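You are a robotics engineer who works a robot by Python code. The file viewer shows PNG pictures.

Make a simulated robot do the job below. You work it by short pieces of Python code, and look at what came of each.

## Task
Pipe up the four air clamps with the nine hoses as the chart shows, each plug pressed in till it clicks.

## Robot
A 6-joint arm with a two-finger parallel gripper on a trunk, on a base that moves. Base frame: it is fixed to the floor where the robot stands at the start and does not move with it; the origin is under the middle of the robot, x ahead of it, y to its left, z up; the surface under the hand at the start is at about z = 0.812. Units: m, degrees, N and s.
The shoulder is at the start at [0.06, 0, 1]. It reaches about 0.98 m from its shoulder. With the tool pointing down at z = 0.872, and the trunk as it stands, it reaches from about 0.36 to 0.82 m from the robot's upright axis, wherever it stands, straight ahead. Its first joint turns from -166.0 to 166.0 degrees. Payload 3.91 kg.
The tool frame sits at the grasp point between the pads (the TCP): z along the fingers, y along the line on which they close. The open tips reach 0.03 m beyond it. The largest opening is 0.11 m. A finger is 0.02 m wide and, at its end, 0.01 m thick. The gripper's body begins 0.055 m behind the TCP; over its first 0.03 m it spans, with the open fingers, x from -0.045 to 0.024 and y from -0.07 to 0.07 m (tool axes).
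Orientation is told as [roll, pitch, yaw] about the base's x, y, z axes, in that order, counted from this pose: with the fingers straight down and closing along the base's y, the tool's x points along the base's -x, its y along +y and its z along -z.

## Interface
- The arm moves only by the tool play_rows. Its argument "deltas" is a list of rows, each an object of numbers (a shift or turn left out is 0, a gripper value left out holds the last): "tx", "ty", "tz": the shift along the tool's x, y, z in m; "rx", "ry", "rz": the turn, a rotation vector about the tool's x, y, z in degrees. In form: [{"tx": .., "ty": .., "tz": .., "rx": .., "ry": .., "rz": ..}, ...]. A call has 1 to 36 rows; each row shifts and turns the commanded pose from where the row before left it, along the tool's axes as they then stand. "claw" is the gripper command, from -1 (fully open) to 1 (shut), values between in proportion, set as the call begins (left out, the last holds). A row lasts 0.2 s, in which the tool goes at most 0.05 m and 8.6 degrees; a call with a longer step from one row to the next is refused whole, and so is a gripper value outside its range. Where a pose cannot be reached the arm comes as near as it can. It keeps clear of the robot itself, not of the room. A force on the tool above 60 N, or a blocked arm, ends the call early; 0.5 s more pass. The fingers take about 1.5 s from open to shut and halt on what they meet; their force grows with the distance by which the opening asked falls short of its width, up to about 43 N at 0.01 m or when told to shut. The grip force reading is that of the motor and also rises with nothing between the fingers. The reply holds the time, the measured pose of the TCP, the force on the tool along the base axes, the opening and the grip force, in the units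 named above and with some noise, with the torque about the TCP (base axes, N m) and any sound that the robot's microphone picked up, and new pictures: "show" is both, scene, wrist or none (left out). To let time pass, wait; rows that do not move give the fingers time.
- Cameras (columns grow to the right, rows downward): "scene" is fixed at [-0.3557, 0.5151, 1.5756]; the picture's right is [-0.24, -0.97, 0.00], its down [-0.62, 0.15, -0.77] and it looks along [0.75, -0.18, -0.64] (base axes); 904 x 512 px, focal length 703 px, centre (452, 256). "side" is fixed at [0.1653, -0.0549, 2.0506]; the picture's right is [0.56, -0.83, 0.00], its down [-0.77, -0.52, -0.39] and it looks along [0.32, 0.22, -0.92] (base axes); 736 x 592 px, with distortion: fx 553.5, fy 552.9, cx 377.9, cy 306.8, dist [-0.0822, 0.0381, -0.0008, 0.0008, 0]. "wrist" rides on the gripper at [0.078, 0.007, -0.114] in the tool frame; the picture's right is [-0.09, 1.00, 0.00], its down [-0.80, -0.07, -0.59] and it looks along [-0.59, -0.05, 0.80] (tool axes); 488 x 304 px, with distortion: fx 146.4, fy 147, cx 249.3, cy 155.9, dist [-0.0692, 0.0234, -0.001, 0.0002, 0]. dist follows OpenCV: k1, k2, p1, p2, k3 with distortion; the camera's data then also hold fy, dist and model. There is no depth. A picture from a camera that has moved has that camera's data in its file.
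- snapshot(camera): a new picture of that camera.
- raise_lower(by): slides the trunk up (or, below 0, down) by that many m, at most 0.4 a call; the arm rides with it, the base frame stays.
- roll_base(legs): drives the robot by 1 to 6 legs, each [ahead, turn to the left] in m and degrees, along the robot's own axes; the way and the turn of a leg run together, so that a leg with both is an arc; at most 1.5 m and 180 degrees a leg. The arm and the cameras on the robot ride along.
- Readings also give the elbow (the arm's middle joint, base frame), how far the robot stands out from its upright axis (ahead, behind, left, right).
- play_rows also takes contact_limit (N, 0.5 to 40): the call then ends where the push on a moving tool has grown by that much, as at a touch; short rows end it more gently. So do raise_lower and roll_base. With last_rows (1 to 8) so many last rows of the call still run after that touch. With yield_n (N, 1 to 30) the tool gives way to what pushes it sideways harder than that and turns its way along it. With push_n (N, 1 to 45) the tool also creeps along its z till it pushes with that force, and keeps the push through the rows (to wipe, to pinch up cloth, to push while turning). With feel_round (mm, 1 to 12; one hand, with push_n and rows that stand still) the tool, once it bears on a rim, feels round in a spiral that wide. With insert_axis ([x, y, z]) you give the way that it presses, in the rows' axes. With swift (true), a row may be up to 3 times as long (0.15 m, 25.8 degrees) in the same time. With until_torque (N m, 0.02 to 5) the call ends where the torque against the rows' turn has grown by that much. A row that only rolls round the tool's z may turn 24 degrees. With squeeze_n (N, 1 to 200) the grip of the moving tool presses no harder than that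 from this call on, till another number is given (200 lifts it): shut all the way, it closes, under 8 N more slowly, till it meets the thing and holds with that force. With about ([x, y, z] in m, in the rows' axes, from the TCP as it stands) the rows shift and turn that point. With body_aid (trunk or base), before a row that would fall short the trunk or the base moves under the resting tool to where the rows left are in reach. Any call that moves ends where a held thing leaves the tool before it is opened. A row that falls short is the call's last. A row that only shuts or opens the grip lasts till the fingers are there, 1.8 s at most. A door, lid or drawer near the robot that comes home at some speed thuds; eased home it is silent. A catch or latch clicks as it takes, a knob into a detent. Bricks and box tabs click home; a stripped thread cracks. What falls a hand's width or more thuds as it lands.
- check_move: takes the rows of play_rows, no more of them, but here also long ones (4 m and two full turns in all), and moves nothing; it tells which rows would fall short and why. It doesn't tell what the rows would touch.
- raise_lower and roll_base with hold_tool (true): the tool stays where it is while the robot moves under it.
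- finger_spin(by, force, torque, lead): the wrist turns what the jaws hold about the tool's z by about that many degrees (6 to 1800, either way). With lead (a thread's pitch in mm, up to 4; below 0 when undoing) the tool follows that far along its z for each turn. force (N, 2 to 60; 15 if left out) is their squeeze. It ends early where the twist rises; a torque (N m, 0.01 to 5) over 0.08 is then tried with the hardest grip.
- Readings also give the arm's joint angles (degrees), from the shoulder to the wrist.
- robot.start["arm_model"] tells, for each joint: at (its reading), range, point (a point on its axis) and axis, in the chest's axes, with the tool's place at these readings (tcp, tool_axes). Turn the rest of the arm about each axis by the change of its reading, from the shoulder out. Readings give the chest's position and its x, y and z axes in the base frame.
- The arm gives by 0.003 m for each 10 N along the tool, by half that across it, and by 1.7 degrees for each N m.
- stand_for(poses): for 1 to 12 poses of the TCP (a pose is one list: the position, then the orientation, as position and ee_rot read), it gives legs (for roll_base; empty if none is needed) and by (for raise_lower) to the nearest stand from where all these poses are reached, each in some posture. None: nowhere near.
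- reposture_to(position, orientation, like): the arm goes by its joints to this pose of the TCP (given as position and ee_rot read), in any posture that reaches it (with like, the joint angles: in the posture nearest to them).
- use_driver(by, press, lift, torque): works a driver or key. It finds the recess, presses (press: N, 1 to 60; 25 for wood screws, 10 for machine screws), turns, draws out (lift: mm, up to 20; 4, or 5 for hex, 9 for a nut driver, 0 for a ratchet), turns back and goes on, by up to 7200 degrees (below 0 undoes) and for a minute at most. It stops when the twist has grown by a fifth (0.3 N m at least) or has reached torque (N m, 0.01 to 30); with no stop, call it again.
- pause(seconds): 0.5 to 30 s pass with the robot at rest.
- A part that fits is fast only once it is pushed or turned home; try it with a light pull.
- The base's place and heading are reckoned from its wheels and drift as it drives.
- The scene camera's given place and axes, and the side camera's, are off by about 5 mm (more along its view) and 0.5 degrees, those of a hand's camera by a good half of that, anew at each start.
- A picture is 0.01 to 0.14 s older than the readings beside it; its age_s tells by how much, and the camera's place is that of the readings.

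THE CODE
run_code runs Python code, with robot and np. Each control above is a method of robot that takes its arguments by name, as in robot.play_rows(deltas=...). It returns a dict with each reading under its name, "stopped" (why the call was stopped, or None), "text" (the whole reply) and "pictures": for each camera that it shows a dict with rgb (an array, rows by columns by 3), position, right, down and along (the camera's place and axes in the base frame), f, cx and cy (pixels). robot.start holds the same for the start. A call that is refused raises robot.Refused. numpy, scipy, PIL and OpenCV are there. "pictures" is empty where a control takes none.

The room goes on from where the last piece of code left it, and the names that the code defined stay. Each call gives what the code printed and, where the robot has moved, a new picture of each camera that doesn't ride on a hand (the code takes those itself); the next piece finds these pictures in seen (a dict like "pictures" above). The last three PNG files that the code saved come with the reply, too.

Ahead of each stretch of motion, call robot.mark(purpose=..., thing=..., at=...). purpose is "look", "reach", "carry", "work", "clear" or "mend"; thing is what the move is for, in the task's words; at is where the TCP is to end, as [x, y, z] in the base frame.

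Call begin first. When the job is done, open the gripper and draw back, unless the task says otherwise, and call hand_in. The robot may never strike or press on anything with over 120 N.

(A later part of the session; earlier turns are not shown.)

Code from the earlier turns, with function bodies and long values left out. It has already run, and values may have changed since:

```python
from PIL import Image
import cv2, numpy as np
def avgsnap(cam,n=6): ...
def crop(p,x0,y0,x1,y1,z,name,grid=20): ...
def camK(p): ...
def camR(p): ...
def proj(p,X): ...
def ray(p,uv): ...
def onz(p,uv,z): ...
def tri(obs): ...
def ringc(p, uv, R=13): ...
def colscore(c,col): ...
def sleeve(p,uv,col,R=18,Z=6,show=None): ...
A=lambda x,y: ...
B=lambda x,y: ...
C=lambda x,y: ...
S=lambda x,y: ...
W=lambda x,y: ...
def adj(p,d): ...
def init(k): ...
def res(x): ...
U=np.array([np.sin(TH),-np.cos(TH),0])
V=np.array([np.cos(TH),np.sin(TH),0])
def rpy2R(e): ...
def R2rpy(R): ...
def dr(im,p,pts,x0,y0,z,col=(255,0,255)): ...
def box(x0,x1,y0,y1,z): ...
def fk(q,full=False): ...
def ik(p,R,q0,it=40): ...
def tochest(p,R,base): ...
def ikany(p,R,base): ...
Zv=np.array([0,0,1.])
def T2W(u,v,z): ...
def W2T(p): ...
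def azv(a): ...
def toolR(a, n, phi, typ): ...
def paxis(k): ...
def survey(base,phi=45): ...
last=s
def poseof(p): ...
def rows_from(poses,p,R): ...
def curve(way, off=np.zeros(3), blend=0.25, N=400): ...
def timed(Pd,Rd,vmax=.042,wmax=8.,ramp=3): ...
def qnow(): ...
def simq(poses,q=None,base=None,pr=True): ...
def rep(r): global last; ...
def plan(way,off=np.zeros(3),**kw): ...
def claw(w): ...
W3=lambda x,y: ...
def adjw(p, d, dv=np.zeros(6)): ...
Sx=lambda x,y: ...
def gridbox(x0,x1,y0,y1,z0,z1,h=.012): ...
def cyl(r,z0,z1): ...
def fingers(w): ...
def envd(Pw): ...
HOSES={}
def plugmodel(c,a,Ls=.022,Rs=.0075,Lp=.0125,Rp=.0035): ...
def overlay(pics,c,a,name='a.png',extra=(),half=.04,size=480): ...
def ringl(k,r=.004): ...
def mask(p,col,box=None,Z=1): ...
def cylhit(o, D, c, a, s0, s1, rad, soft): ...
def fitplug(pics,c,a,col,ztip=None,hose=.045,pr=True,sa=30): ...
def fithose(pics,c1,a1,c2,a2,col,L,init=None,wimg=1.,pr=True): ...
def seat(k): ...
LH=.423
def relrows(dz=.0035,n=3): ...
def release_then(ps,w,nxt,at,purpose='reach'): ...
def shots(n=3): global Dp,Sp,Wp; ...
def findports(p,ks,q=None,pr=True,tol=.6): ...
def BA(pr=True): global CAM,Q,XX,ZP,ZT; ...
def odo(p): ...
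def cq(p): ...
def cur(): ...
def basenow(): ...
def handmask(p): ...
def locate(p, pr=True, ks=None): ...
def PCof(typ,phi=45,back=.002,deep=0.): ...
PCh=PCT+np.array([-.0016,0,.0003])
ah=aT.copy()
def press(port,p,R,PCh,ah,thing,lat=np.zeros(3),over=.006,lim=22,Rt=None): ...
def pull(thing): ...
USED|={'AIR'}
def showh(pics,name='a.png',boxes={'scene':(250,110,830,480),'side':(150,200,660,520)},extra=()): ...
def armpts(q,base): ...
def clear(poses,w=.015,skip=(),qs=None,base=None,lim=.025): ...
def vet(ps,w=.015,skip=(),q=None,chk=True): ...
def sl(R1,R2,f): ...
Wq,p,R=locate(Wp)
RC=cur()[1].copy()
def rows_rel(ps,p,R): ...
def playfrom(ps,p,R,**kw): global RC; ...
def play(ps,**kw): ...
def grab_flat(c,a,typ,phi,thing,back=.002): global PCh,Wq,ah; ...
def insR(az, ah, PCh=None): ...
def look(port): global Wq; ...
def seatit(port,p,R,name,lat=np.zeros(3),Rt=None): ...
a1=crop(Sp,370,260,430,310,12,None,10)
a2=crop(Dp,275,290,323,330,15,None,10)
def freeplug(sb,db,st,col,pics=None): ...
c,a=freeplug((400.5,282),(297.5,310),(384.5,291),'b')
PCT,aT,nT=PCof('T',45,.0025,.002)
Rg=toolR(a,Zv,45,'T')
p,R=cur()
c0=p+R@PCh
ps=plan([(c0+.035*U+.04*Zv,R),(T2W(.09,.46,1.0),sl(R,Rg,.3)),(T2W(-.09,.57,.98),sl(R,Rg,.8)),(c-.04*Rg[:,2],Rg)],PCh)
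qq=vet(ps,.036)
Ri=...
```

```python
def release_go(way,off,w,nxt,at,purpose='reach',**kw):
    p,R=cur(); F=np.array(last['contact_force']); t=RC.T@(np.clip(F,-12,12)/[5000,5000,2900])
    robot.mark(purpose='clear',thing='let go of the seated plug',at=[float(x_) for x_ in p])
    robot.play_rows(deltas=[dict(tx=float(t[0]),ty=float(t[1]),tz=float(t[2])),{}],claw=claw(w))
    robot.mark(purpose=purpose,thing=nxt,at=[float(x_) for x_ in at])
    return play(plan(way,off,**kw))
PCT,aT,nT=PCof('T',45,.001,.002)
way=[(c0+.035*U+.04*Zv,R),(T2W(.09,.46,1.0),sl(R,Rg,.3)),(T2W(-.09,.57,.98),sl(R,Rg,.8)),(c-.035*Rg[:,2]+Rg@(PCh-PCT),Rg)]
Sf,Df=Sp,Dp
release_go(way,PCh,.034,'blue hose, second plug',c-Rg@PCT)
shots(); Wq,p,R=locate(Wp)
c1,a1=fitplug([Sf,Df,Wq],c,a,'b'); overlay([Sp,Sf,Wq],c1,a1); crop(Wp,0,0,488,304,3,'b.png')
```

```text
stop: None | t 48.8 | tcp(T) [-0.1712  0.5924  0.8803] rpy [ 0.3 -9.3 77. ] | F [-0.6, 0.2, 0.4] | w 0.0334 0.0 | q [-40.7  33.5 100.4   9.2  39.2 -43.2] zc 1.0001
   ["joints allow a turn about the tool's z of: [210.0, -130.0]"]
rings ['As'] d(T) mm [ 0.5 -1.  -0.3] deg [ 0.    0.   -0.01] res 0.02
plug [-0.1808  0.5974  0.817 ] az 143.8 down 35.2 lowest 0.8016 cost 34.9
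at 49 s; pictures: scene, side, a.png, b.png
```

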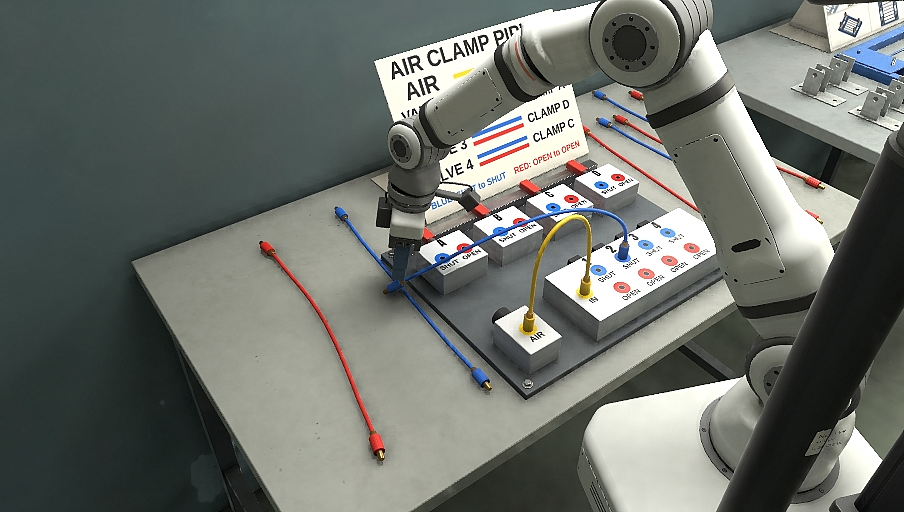

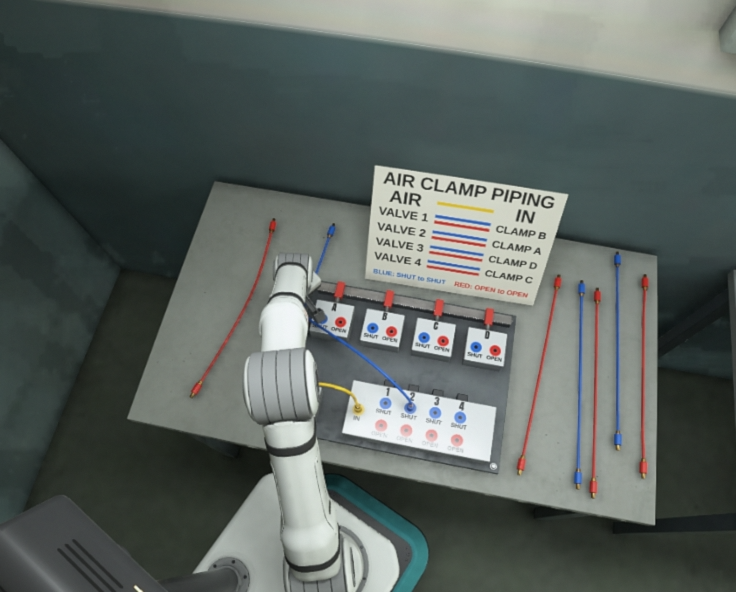

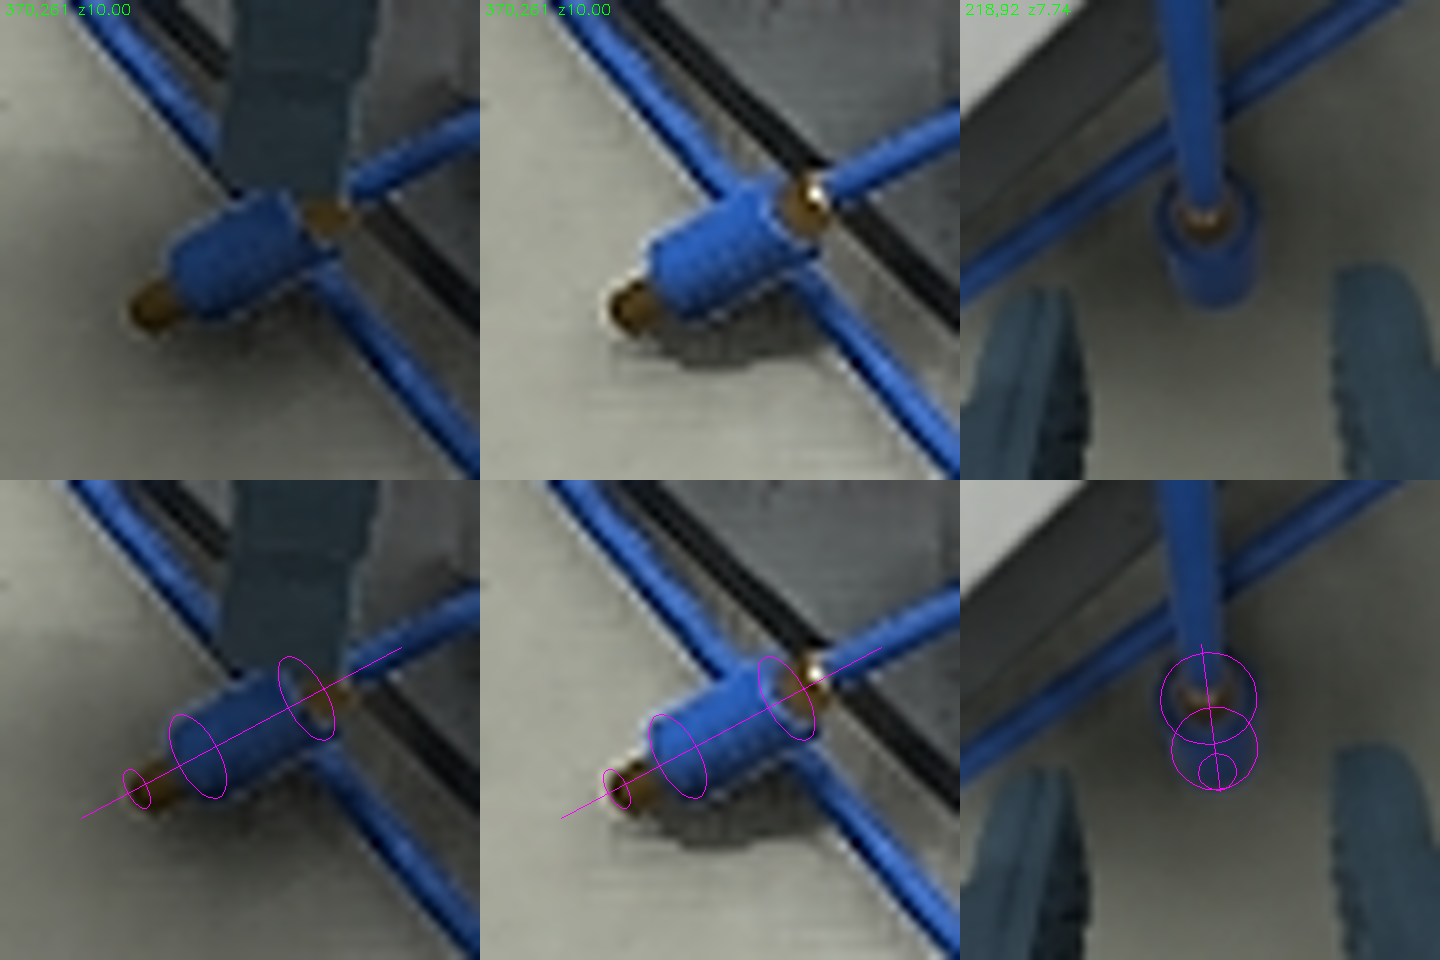

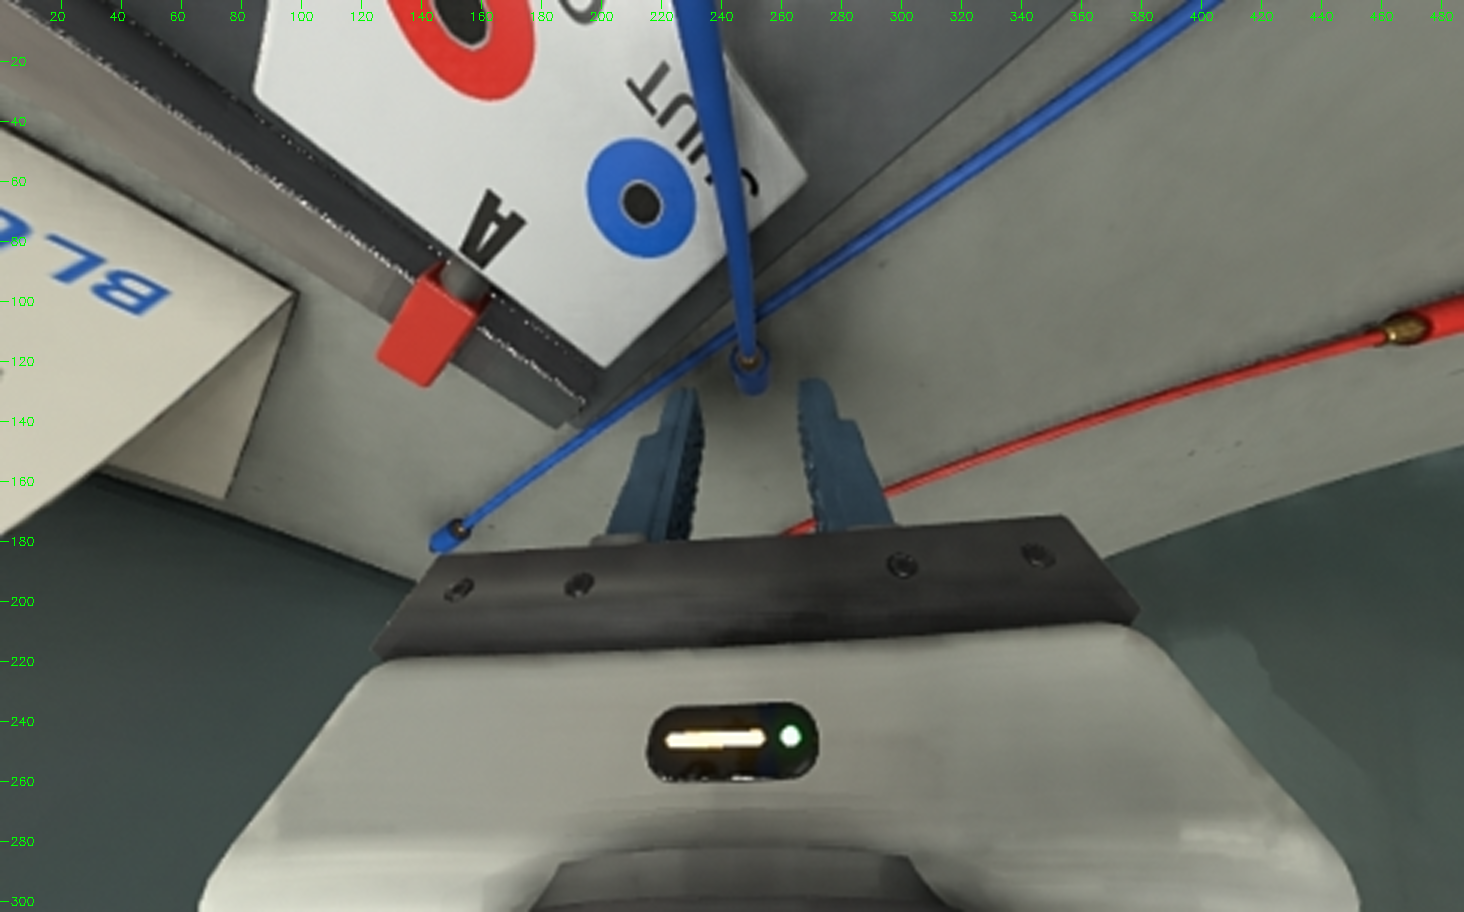

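```python
def grab_free(c,a,Rg,PC_,thing,w=None,col=None,tol=.003):
    global PCh,ah,Wq
    Wq,p,R=locate(Wp,False)
    ps=timed(*curve([(p+R@PC_,R),(c,Rg)],PC_),vmax=.014,ramp=2); clear(ps,w or last['grip_width'])
    robot.mark(purpose='reach',thing=thing,at=[float(x_) for x_ in ps[-1][0]])
    playfrom(ps,p,R,**({'claw':claw(w)} if w else {}))
    shots(2); Wq,p,R=locate(Wp); ct=R.T@(c-p); at=R.T@a; nt=np.cross([0,1,0],at); nt*=-np.sign(nt[2]); e=ct-PC_
    print('plug off: along',round(e@at*1e3,1),'out',round(e@nt*1e3,1),'side',round(e[1]*1e3,1)); overlay([Sp,Dp,Wq],c,a,'a.png')
    if abs(e@at)<tol and abs(e@nt)<tol and abs(e[1])<.004:
        rep(robot.play_rows(deltas=[{}],claw=1)); PCh=ct*[1,0,1]; ah=at*[1,0,1]; ah/=np.linalg.norm(ah)
        shots(2); Wq,p,R=locate(Wp); overlay([Sp,Dp,Wq],p+R@PCh,R@ah,'b.png'); return True
Rg=toolR(a1,Zv,45,'T'); PCT,aT,nT=PCof('T',45,.001,.0015)
clear([(c1-Rg@PCT,Rg)],.028)
grab_free(c1,a1,Rg,PCT,'blue hose, second plug',w=.028)
```

```text
clear {'body': (0.0379, 'A', 0), 'fing': (0.0017, 'board', 0)} hoses {('b1', 'fing'): (0.011, 0)}
clear {'body': (0.0379, 'A', 4), 'fing': (0.0017, 'board', 4)} hoses {('b1', 'fing'): (0.011, 4)}
stop: None | t 50.2 | tcp(T) [-0.1786  0.5944  0.8441] rpy [-0.1 -9.7 77.1] | F [1.1, 0.2, -0.2] | w 0.0286 0.0 | q [-41.2  37.2 100.7   9.9  34.6 -43.7] zc 1.0002
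   ["joints allow a turn about the tool's z of: [210.0, -130.0]"]
rings ['As'] d(T) mm [ 1.  -0.2 -0.1] deg [0. 0. 0.] res 0.01
plug off: along -0.9 out 0.3 side -0.7
stop: None | t 51.0 | tcp(T) [-0.1766  0.5942  0.8441] rpy [-0.1 -9.7 76.8] | F [0.3, -0.1, 0.3] | w 0.0141 42.5 | q [-41.2  37.2 100.7   9.9  34.5 -43.4] zc 1.0001
   ['mean force: [-0.05, 0.17, 0.4]', "joints allow a turn about the tool's z of: [210.0, -130.0]"]
rings ['As'] d(T) mm [-0.9  0.1  0. ] deg [-0. -0. -0.] res 0.01
at 51 s; pictures: scene, side, a.png, b.png
```

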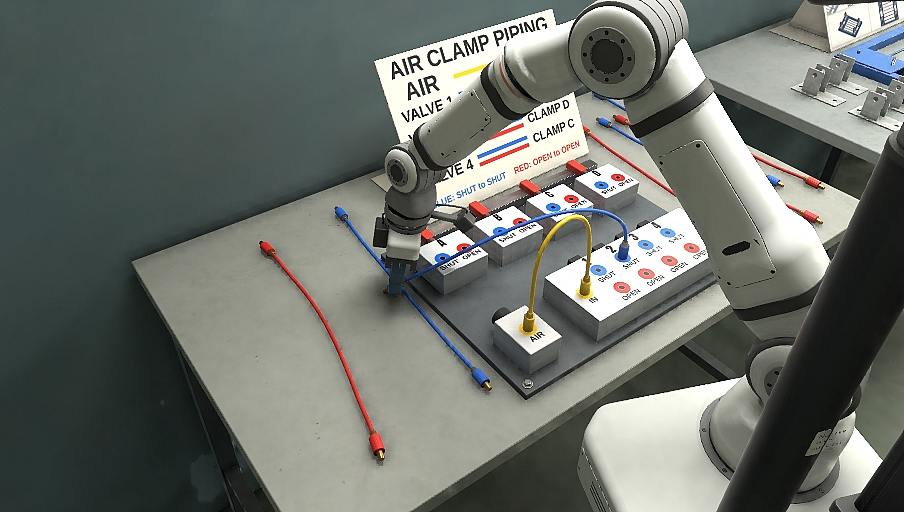

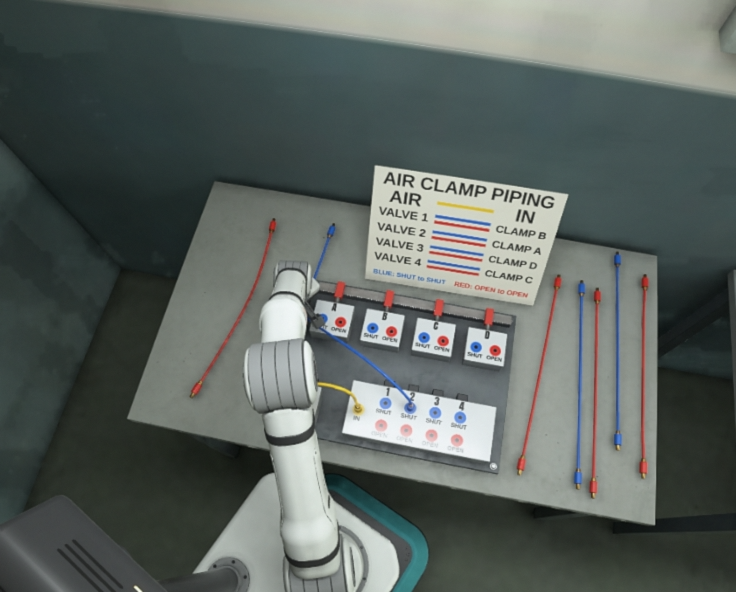

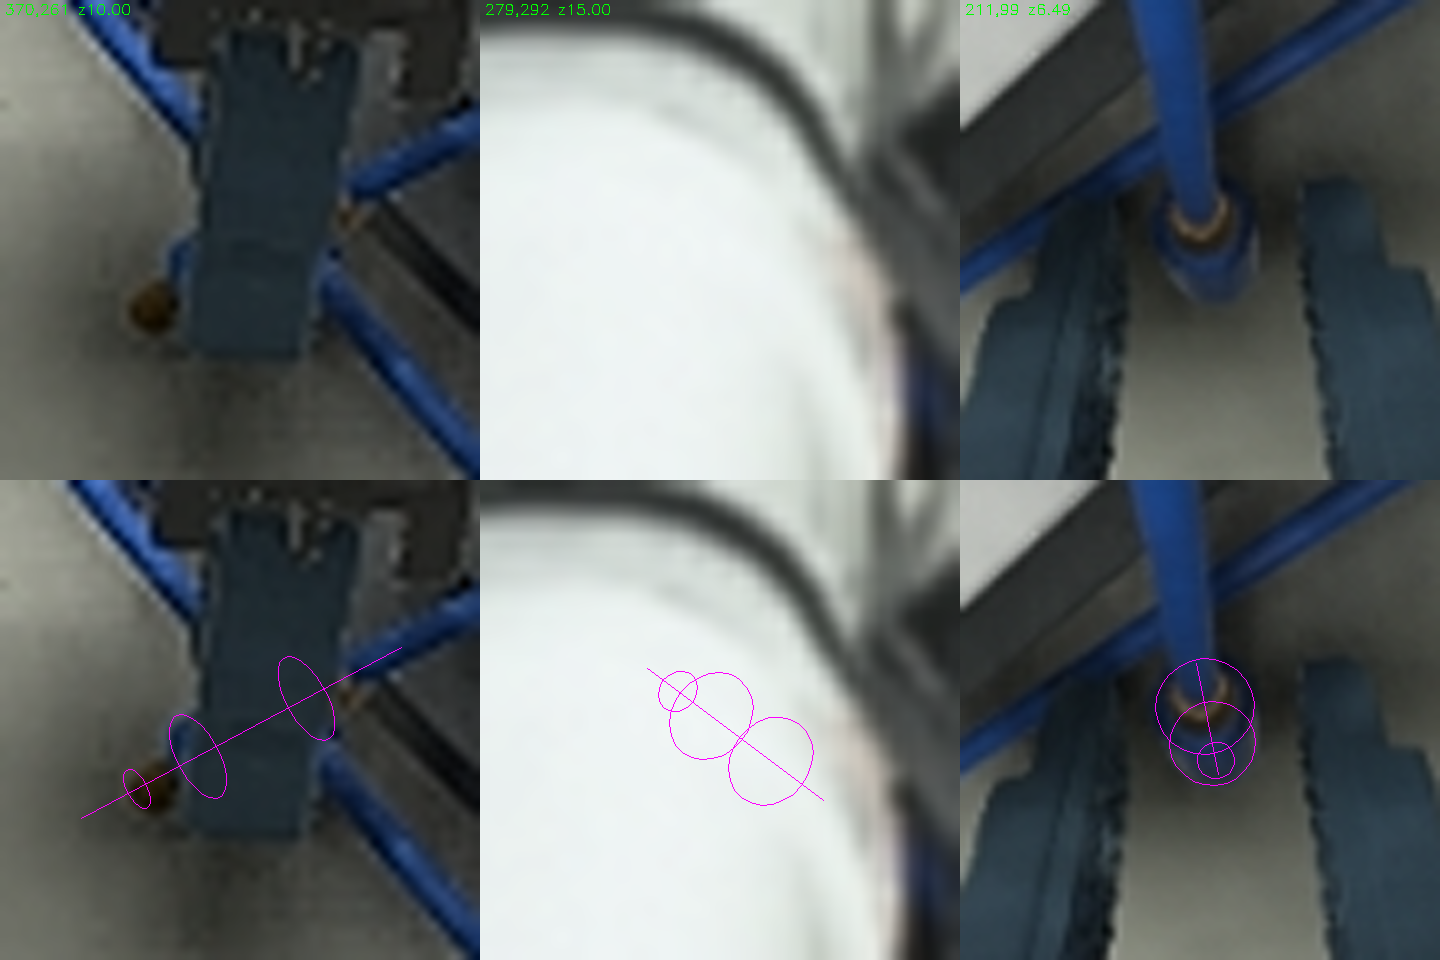

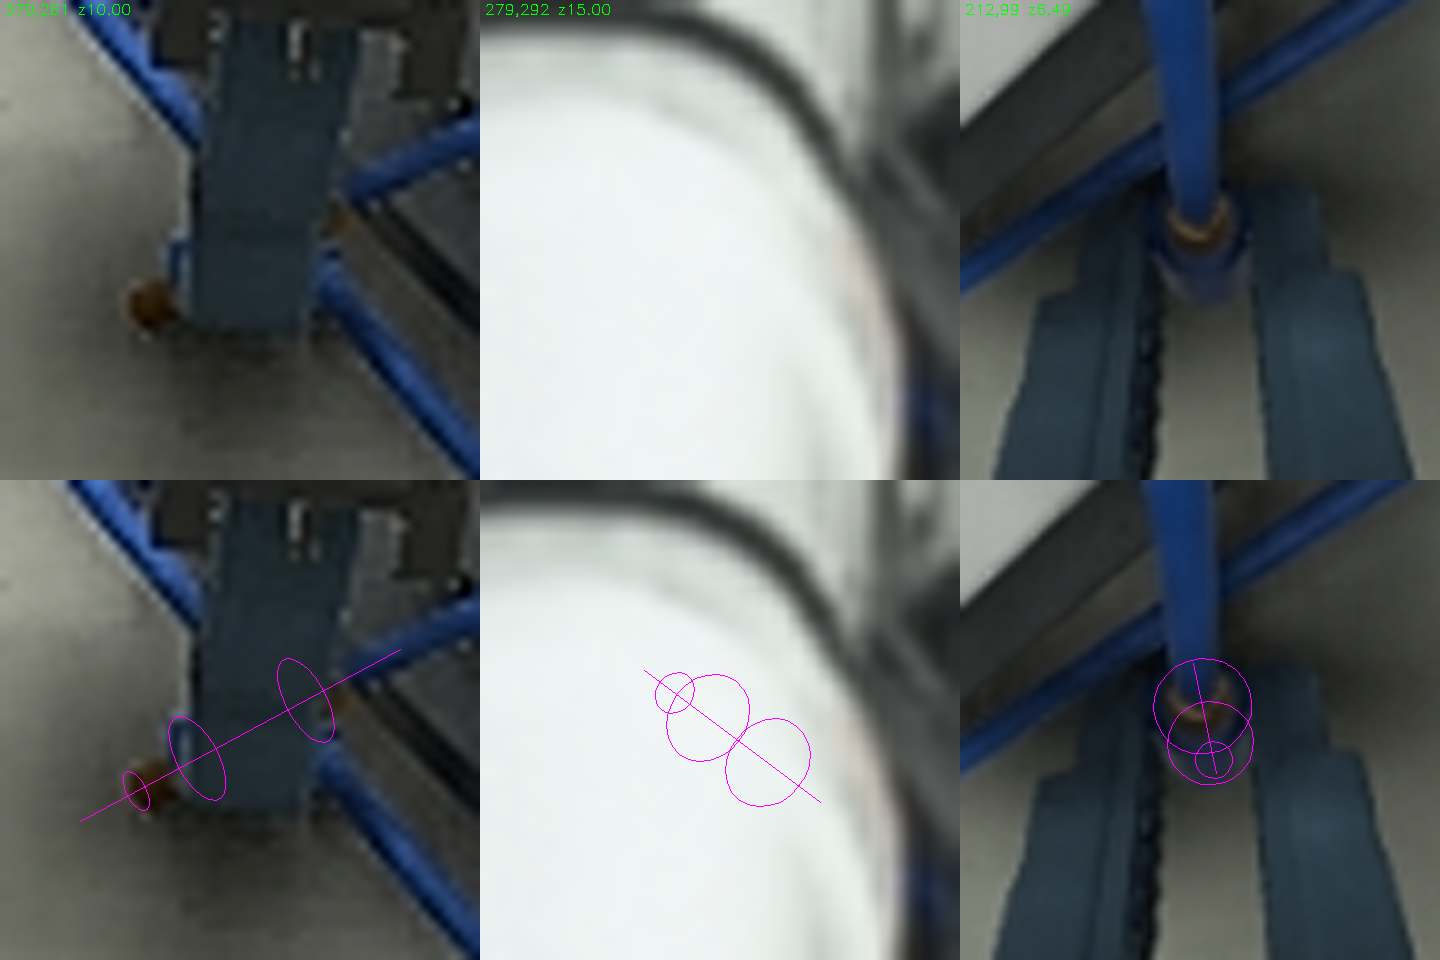

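```python
p,R=cur(); c0=p+R@PCh; Ri=insR(160,ah)
ps=plan([(c0+.075*Zv+.005*U,sl(R,Ri,.3)),(seat('As')+.042*Zv-.015*U,sl(R,Ri,.9)),(seat('As')+.024*Zv,Ri)],PCh)
vet(ps,skip=['b1'])
robot.mark(purpose='carry',thing='blue hose to clamp A SHUT',at=[float(x_) for x_ in seat('As')-Ri@PCh])
play(ps); p,R=look('As')
```

```text
n 10 q end [-49.  47.  79. -29.  90. -34.] min [-49.  36.  79. -29.  37. -41.] max [-42.  47. 100.   7.  90. -32.] step [ 2.  2.  5.  6. 11.  4.] margin 25 err 0.0
clear {'fing': (0.0095, 'board', 0)} hoses {}
every row is in reach
stop: stopped in row 8: the held thing left the tool; the commanded pose is now the measured one | t 53.0 | tcp(T) [-0.1562  0.5856  0.9283] rpy [-2.3 26.2 86.6] | F [0.9, 0.1, -1.2] | w 0.0002 28.7 | q [-47.9  40.8  81.5 -18.2  77.9 -32.2] zc 1.0007
   ["joints allow a turn about the tool's z of: [200.0, -140.0]", 'stopped in row 8: the held thing left the tool; the commanded pose is now the measured one']
rings ['Bs'] d(T) mm [ 1.5 -1.   0.7] deg [-0.03 -0.   -0.02] res 0.03
plug-seat [-0.0372  0.0101  0.0362] axis [-0.2773  0.1683 -0.9459]
at 53 s; pictures: scene, side, a.png, b.png
```

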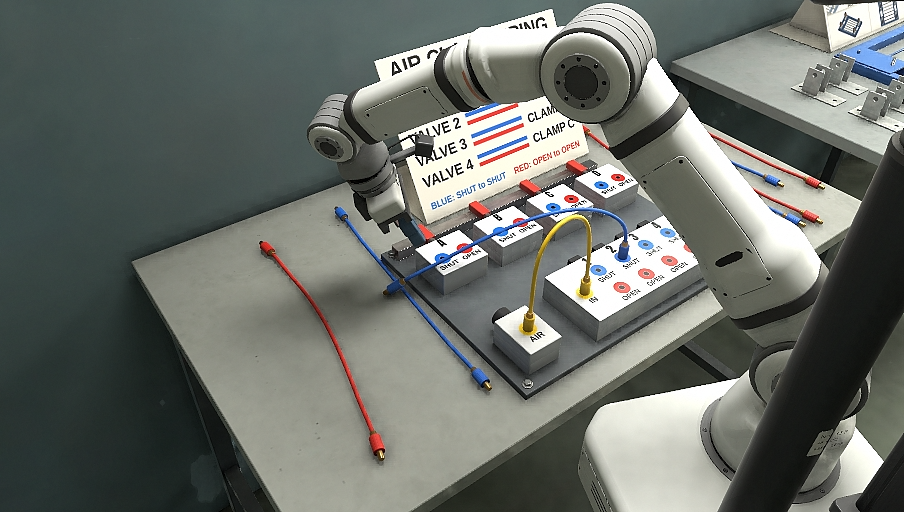

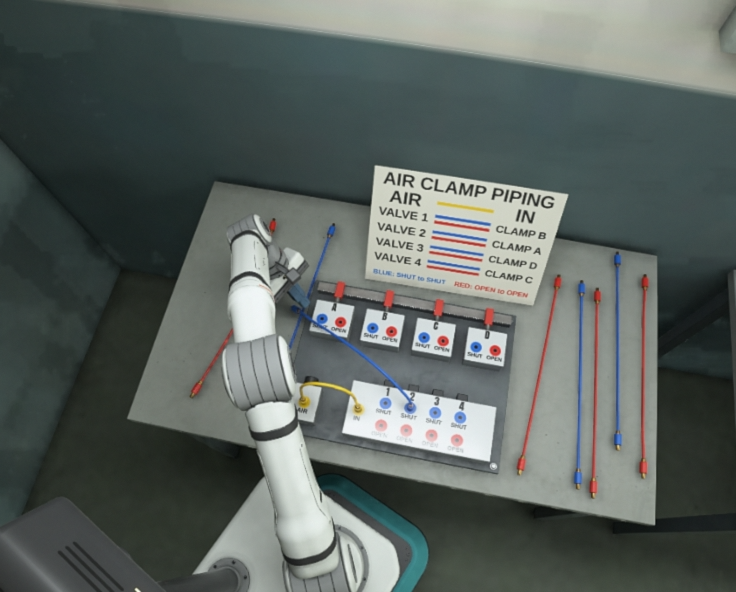

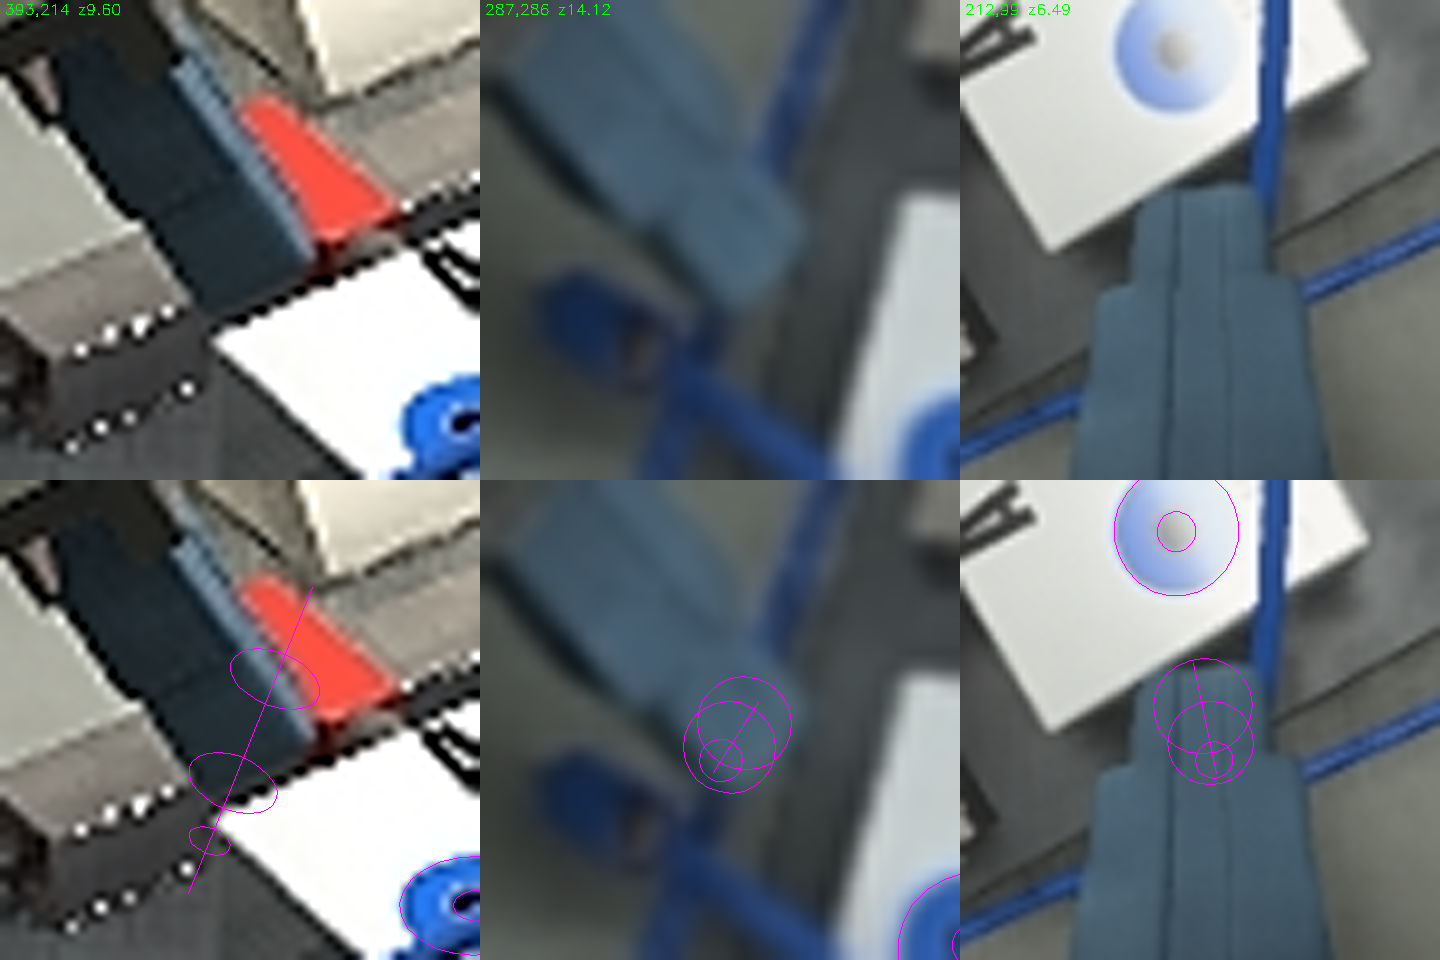

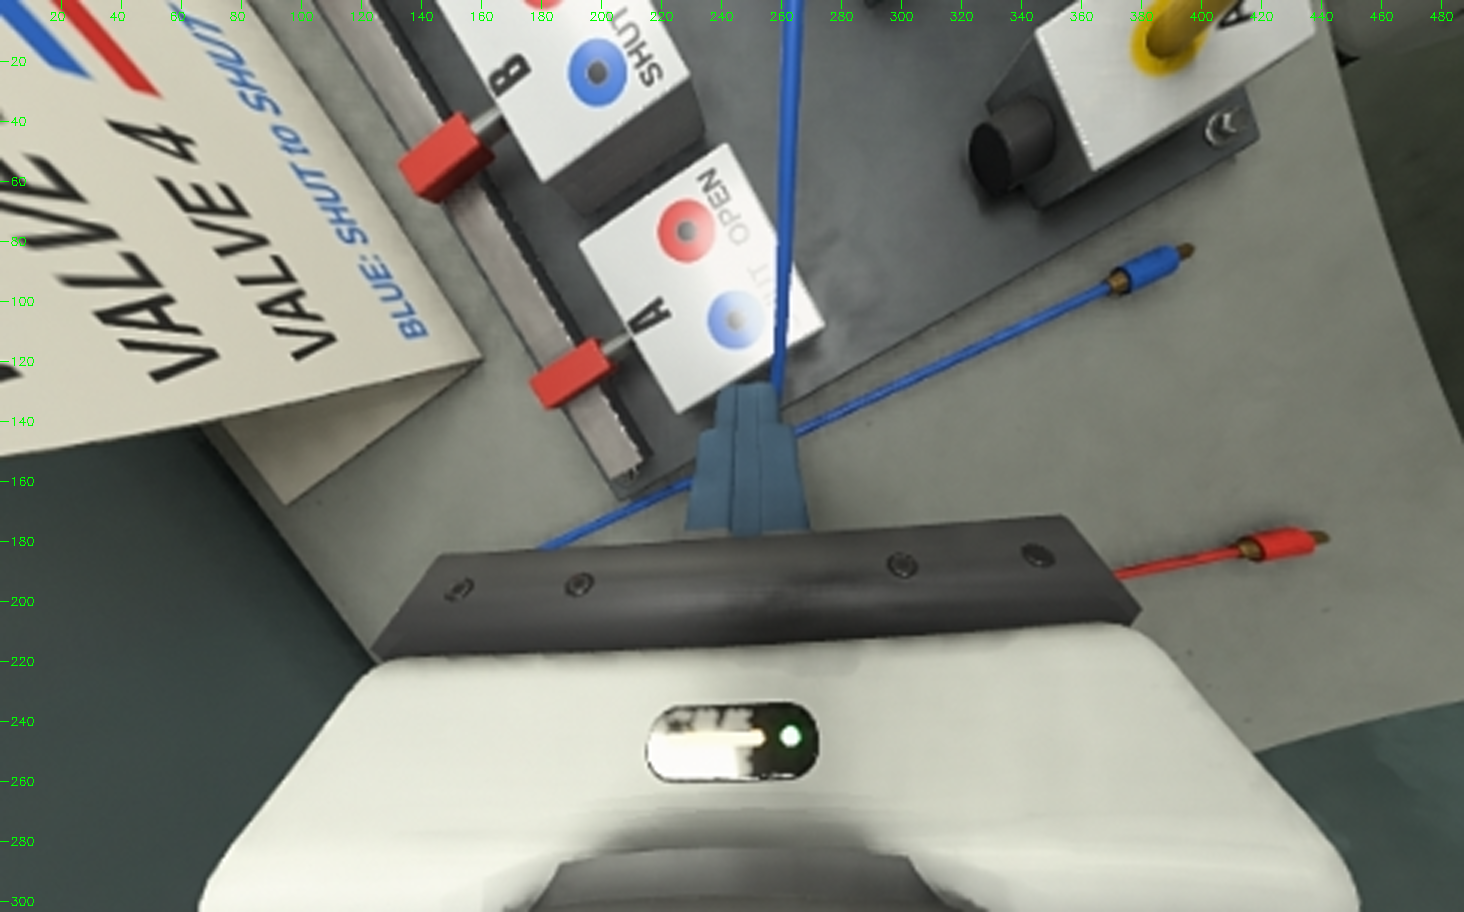

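```python
print(last['text'])
shots(4)
c,a=fitplug([Sp,Dp],c1,a1,'b'); overlay([Sp,Dp,Sf],c,a)
for deep in(.003,.004,.005,.006):
    Rg=toolR(a,Zv,45,'T'); PC_,_,_=PCof('T',45,.0015,deep); print(deep,end=' '); clear([(c-Rg@PC_,Rg)],.026); P_=c-Rg@PC_+fingers(.026)@Rg.T; print(P_[:,2].min())
```

```text
clock: 53.0
position: [0.4808, 0.3718, 0.9281]
ee_rot: [-2.1, 26.2, 86.7]
contact_force: [0.9, 0.1, -1.2]
torque: [-0.01, 0.0, 0.02]
grip_width: 0.0002
grasp_force: 28.7
joint angles: [-47.9, 40.8, 0.0, 81.5, -18.2, 77.9, -32.2]
elbow: [0.2566, 0.2153, 1.2751]
joints allow a turn about the tool's z of: [200.0, -140.0]
trunk travel left (down, up): [-0.425, 0.185]
robot x, y, heading: [-0.0024, -0.0011, 0.0]
stands out: [0.537, 0.26, 0.529, 0.263]
chest position: [0.0003, 0.0005, 1.0007]
chest axes: [[1.0, 0.0, -0.0003], [0.0, 1.0, -0.0008], [0.0003, 0.0008, 1.0]]
stopped in row 8: the held thing left the tool; the commanded pose is now the measured one
plug [-0.1811  0.5964  0.8165] az 146.8 down 37.0 lowest 0.8006 cost 17.5
0.003 clear {'body': (0.0371, 'A', 0), 'fing': (0.0027, 'board', 0)} hoses {('b1', 'fing'): (0.01, 0)}
0.811847695691126
0.004 clear {'body': (0.0363, 'A', 0), 'fing': (0.0022, 'board', 0)} hoses {('b1', 'fing'): (0.01, 0)}
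0.8110492796275476
0.005 clear {'body': (0.0355, 'A', 0), 'fing': (0.0017, 'board', 0)} hoses {('b1', 'fing'): (0.01, 0)}
0.8102508635639692
0.006 clear {'body': (0.0347, 'A', 0), 'fing': (0.0012, 'board', 0)} hoses {('b1', 'fing'): (0.009, 0)}
0.8094524475003908
at 53 s; pictures: a.png
```

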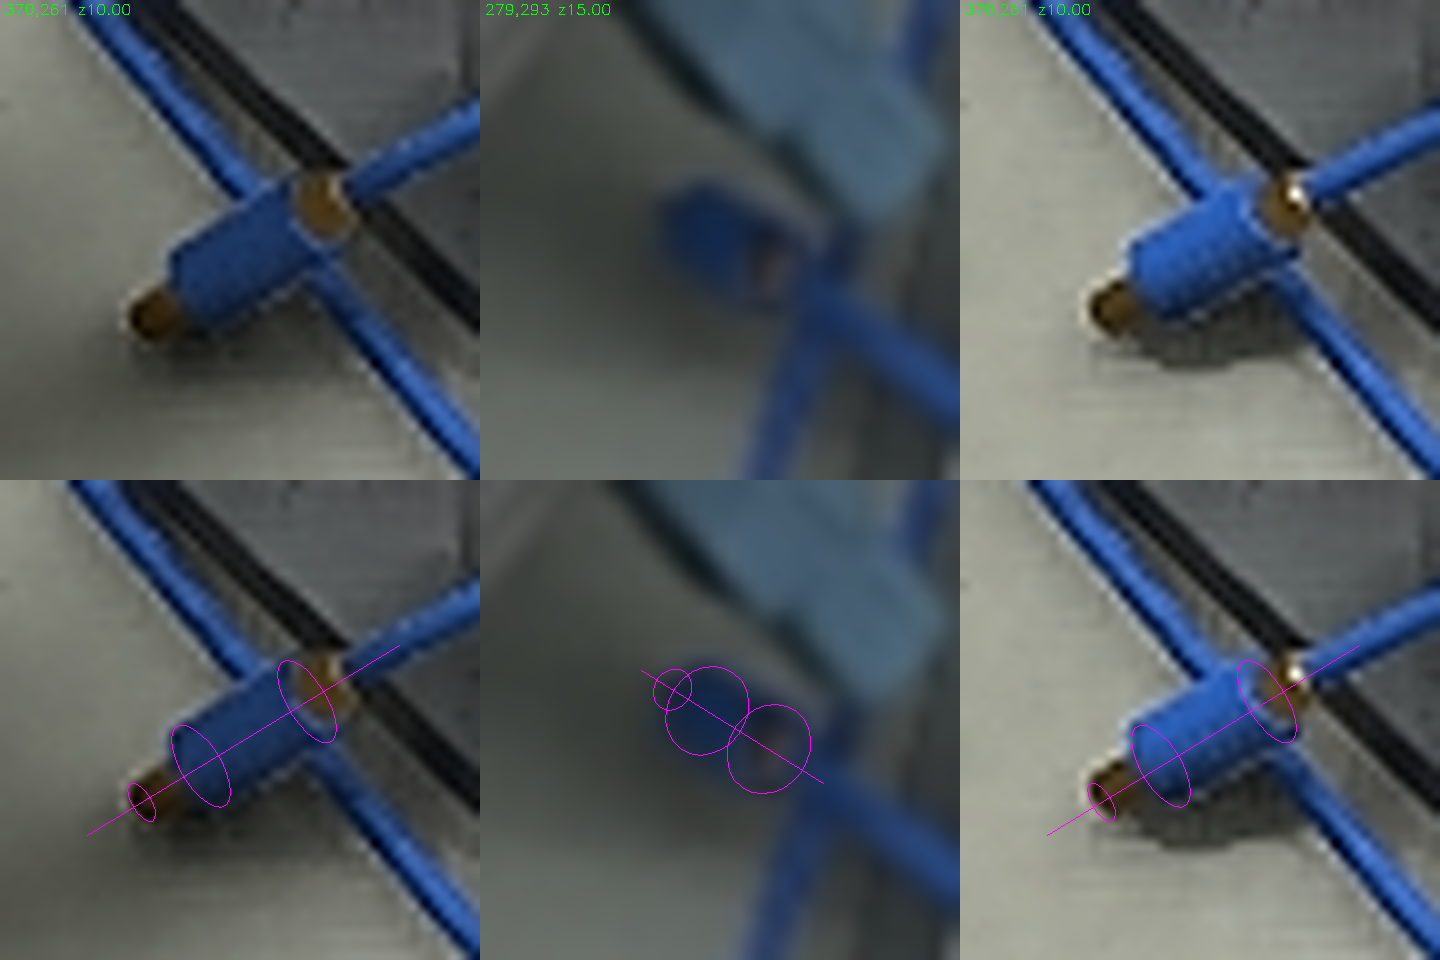

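```python
Rg=toolR(a,Zv,45,'T'); PCT,aT,nT=PCof('T',45,.0015,.0048)
Wq,p,R=locate(Wp)
ps=timed(*curve([(p+R@PCT,R),(c-.04*Rg[:,2],Rg),(c-.022*Rg[:,2],Rg)],PCT),wmax=7); vet(ps,.027,chk=False)
robot.mark(purpose='mend',thing='blue hose, second plug, after it slipped',at=[float(x_) for x_ in c-Rg@PCT])
playfrom(ps,p,R,claw=claw(.026))
Sf,Df=Sp,Dp
shots(); Wq,p,R=locate(Wp)
c1,a1=fitplug([Sf,Df,Wq],c,a,'b'); overlay([Sp,Sf,Wq],c1,a1); print(W2T(c1-(p+R@PCT)))
```

```text
rings ['Bs'] d(T) mm [ 1.5 -1.   0.7] deg [-0.03 -0.   -0.02] res 0.03
n 8 q end [-41.  35. 100.   8.  38. -44.] min [-48.  34.  83. -17.  38. -44.] max [-41.  40. 100.   8.  76. -32.] step [1. 2. 4. 6. 8. 4.] margin 39 err 0.0
clear {'fing': (0.0105, 'rail', 7)} hoses {('b1', 'fing'): (0.011, 7)}
stop: None | t 55.0 | tcp(T) [-0.1751  0.5917  0.8641] rpy [ 0.2 -8.2 79.3] | F [-0.1, -0.6, 0.1] | w 0.026 0.1 | q [-41.3  35.7  99.6   8.3  38.7 -44.3] zc 0.9986
   ["joints allow a turn about the tool's z of: [210.0, -120.0]"]
rings ['As'] d(T) mm [-0.6  0.9  0.3] deg [-0.   -0.    0.01] res 0.01
plug [-0.1815  0.5959  0.8176] az 146.8 down 36.1 lowest 0.8019 cost 37.8
[-0.0008  0.0001 -0.0219]
at 55 s; pictures: scene, side, a.png
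```

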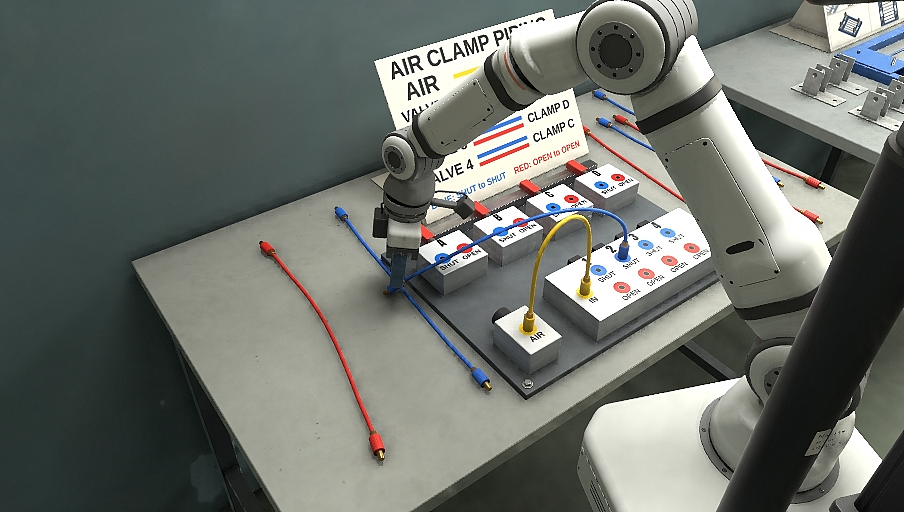

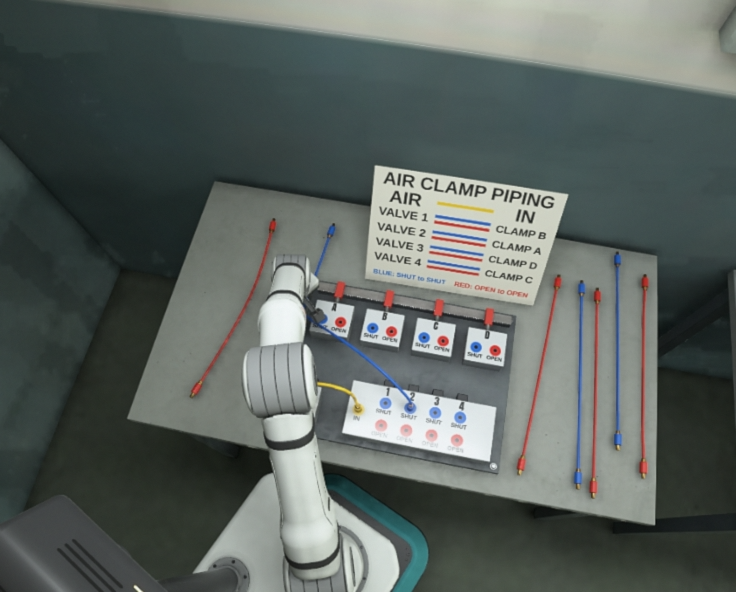

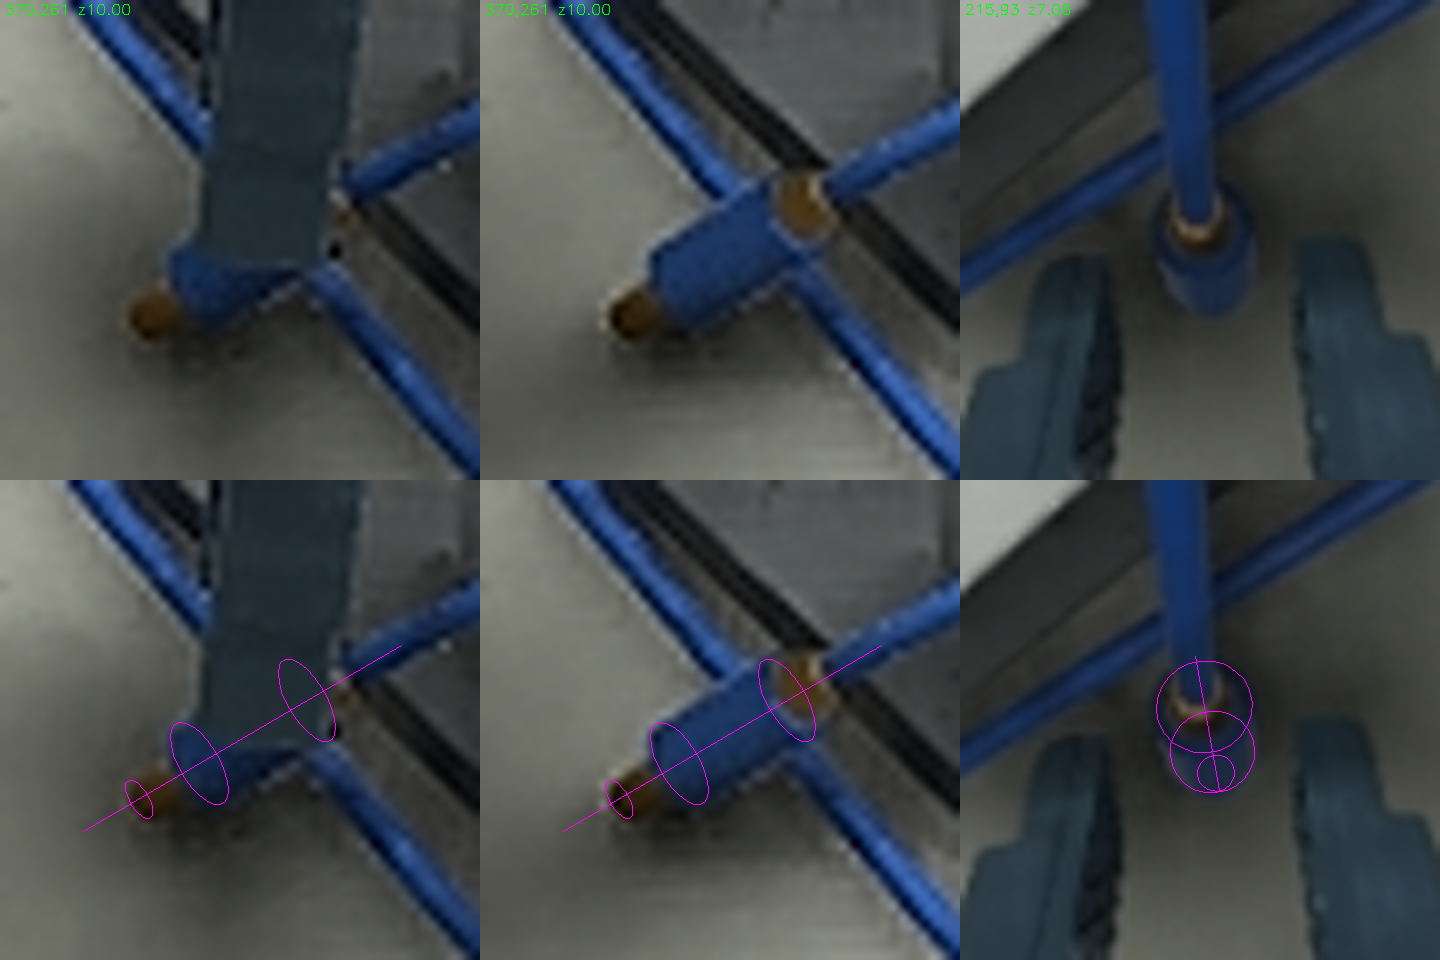

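```python
c1=(c1+c)/2
grab_free(c1,a1,toolR(a1,Zv,45,'T'),PCT,'blue hose, second plug')
print(last['torque'],last['chest axes'])
```

```text
clear {'body': (0.0355, 'A', 3), 'fing': (0.0021, 'board', 3)} hoses {('b1', 'fing'): (0.009, 1)}
stop: None | t 56.1 | tcp(T) [-0.1747  0.5913  0.8409] rpy [ 0.1 -8.7 79.9] | F [0.3, 0.5, -0.8] | w 0.026 0.1 | q [-41.1  37.6 100.5   9.6  35.6 -46.3] zc 0.9985
   ["joints allow a turn about the tool's z of: [220.0, -120.0]"]
rings ['As'] d(T) mm [-0.   1.   0.3] deg [-0.01  0.    0.01] res 0.01
plug off: along 0.8 out 1.5 side 0.3
stop: None | t 56.9 | tcp(T) [-0.1743  0.5916  0.8408] rpy [ 0.1 -8.7 79.9] | F [-0.3, -0.5, -0.1] | w 0.0143 43.3 | q [-41.   37.6 100.5   9.6  35.6 -46.4] zc 0.9985
   ['mean force: [-0.08, 0.18, -0.16]', "joints allow a turn about the tool's z of: [220.0, -120.0]"]
rings ['As'] d(T) mm [-0.1  0.3  0.1] deg [-0.  0.  0.] res 0.0
[-0.01, -0.04, 0.01] [[1.0, 0.0, -0.0001], [0.0, 1.0, -0.0001], [0.0001, 0.0001, 1.0]]
at 57 s; pictures: scene, side, a.png, b.png
```

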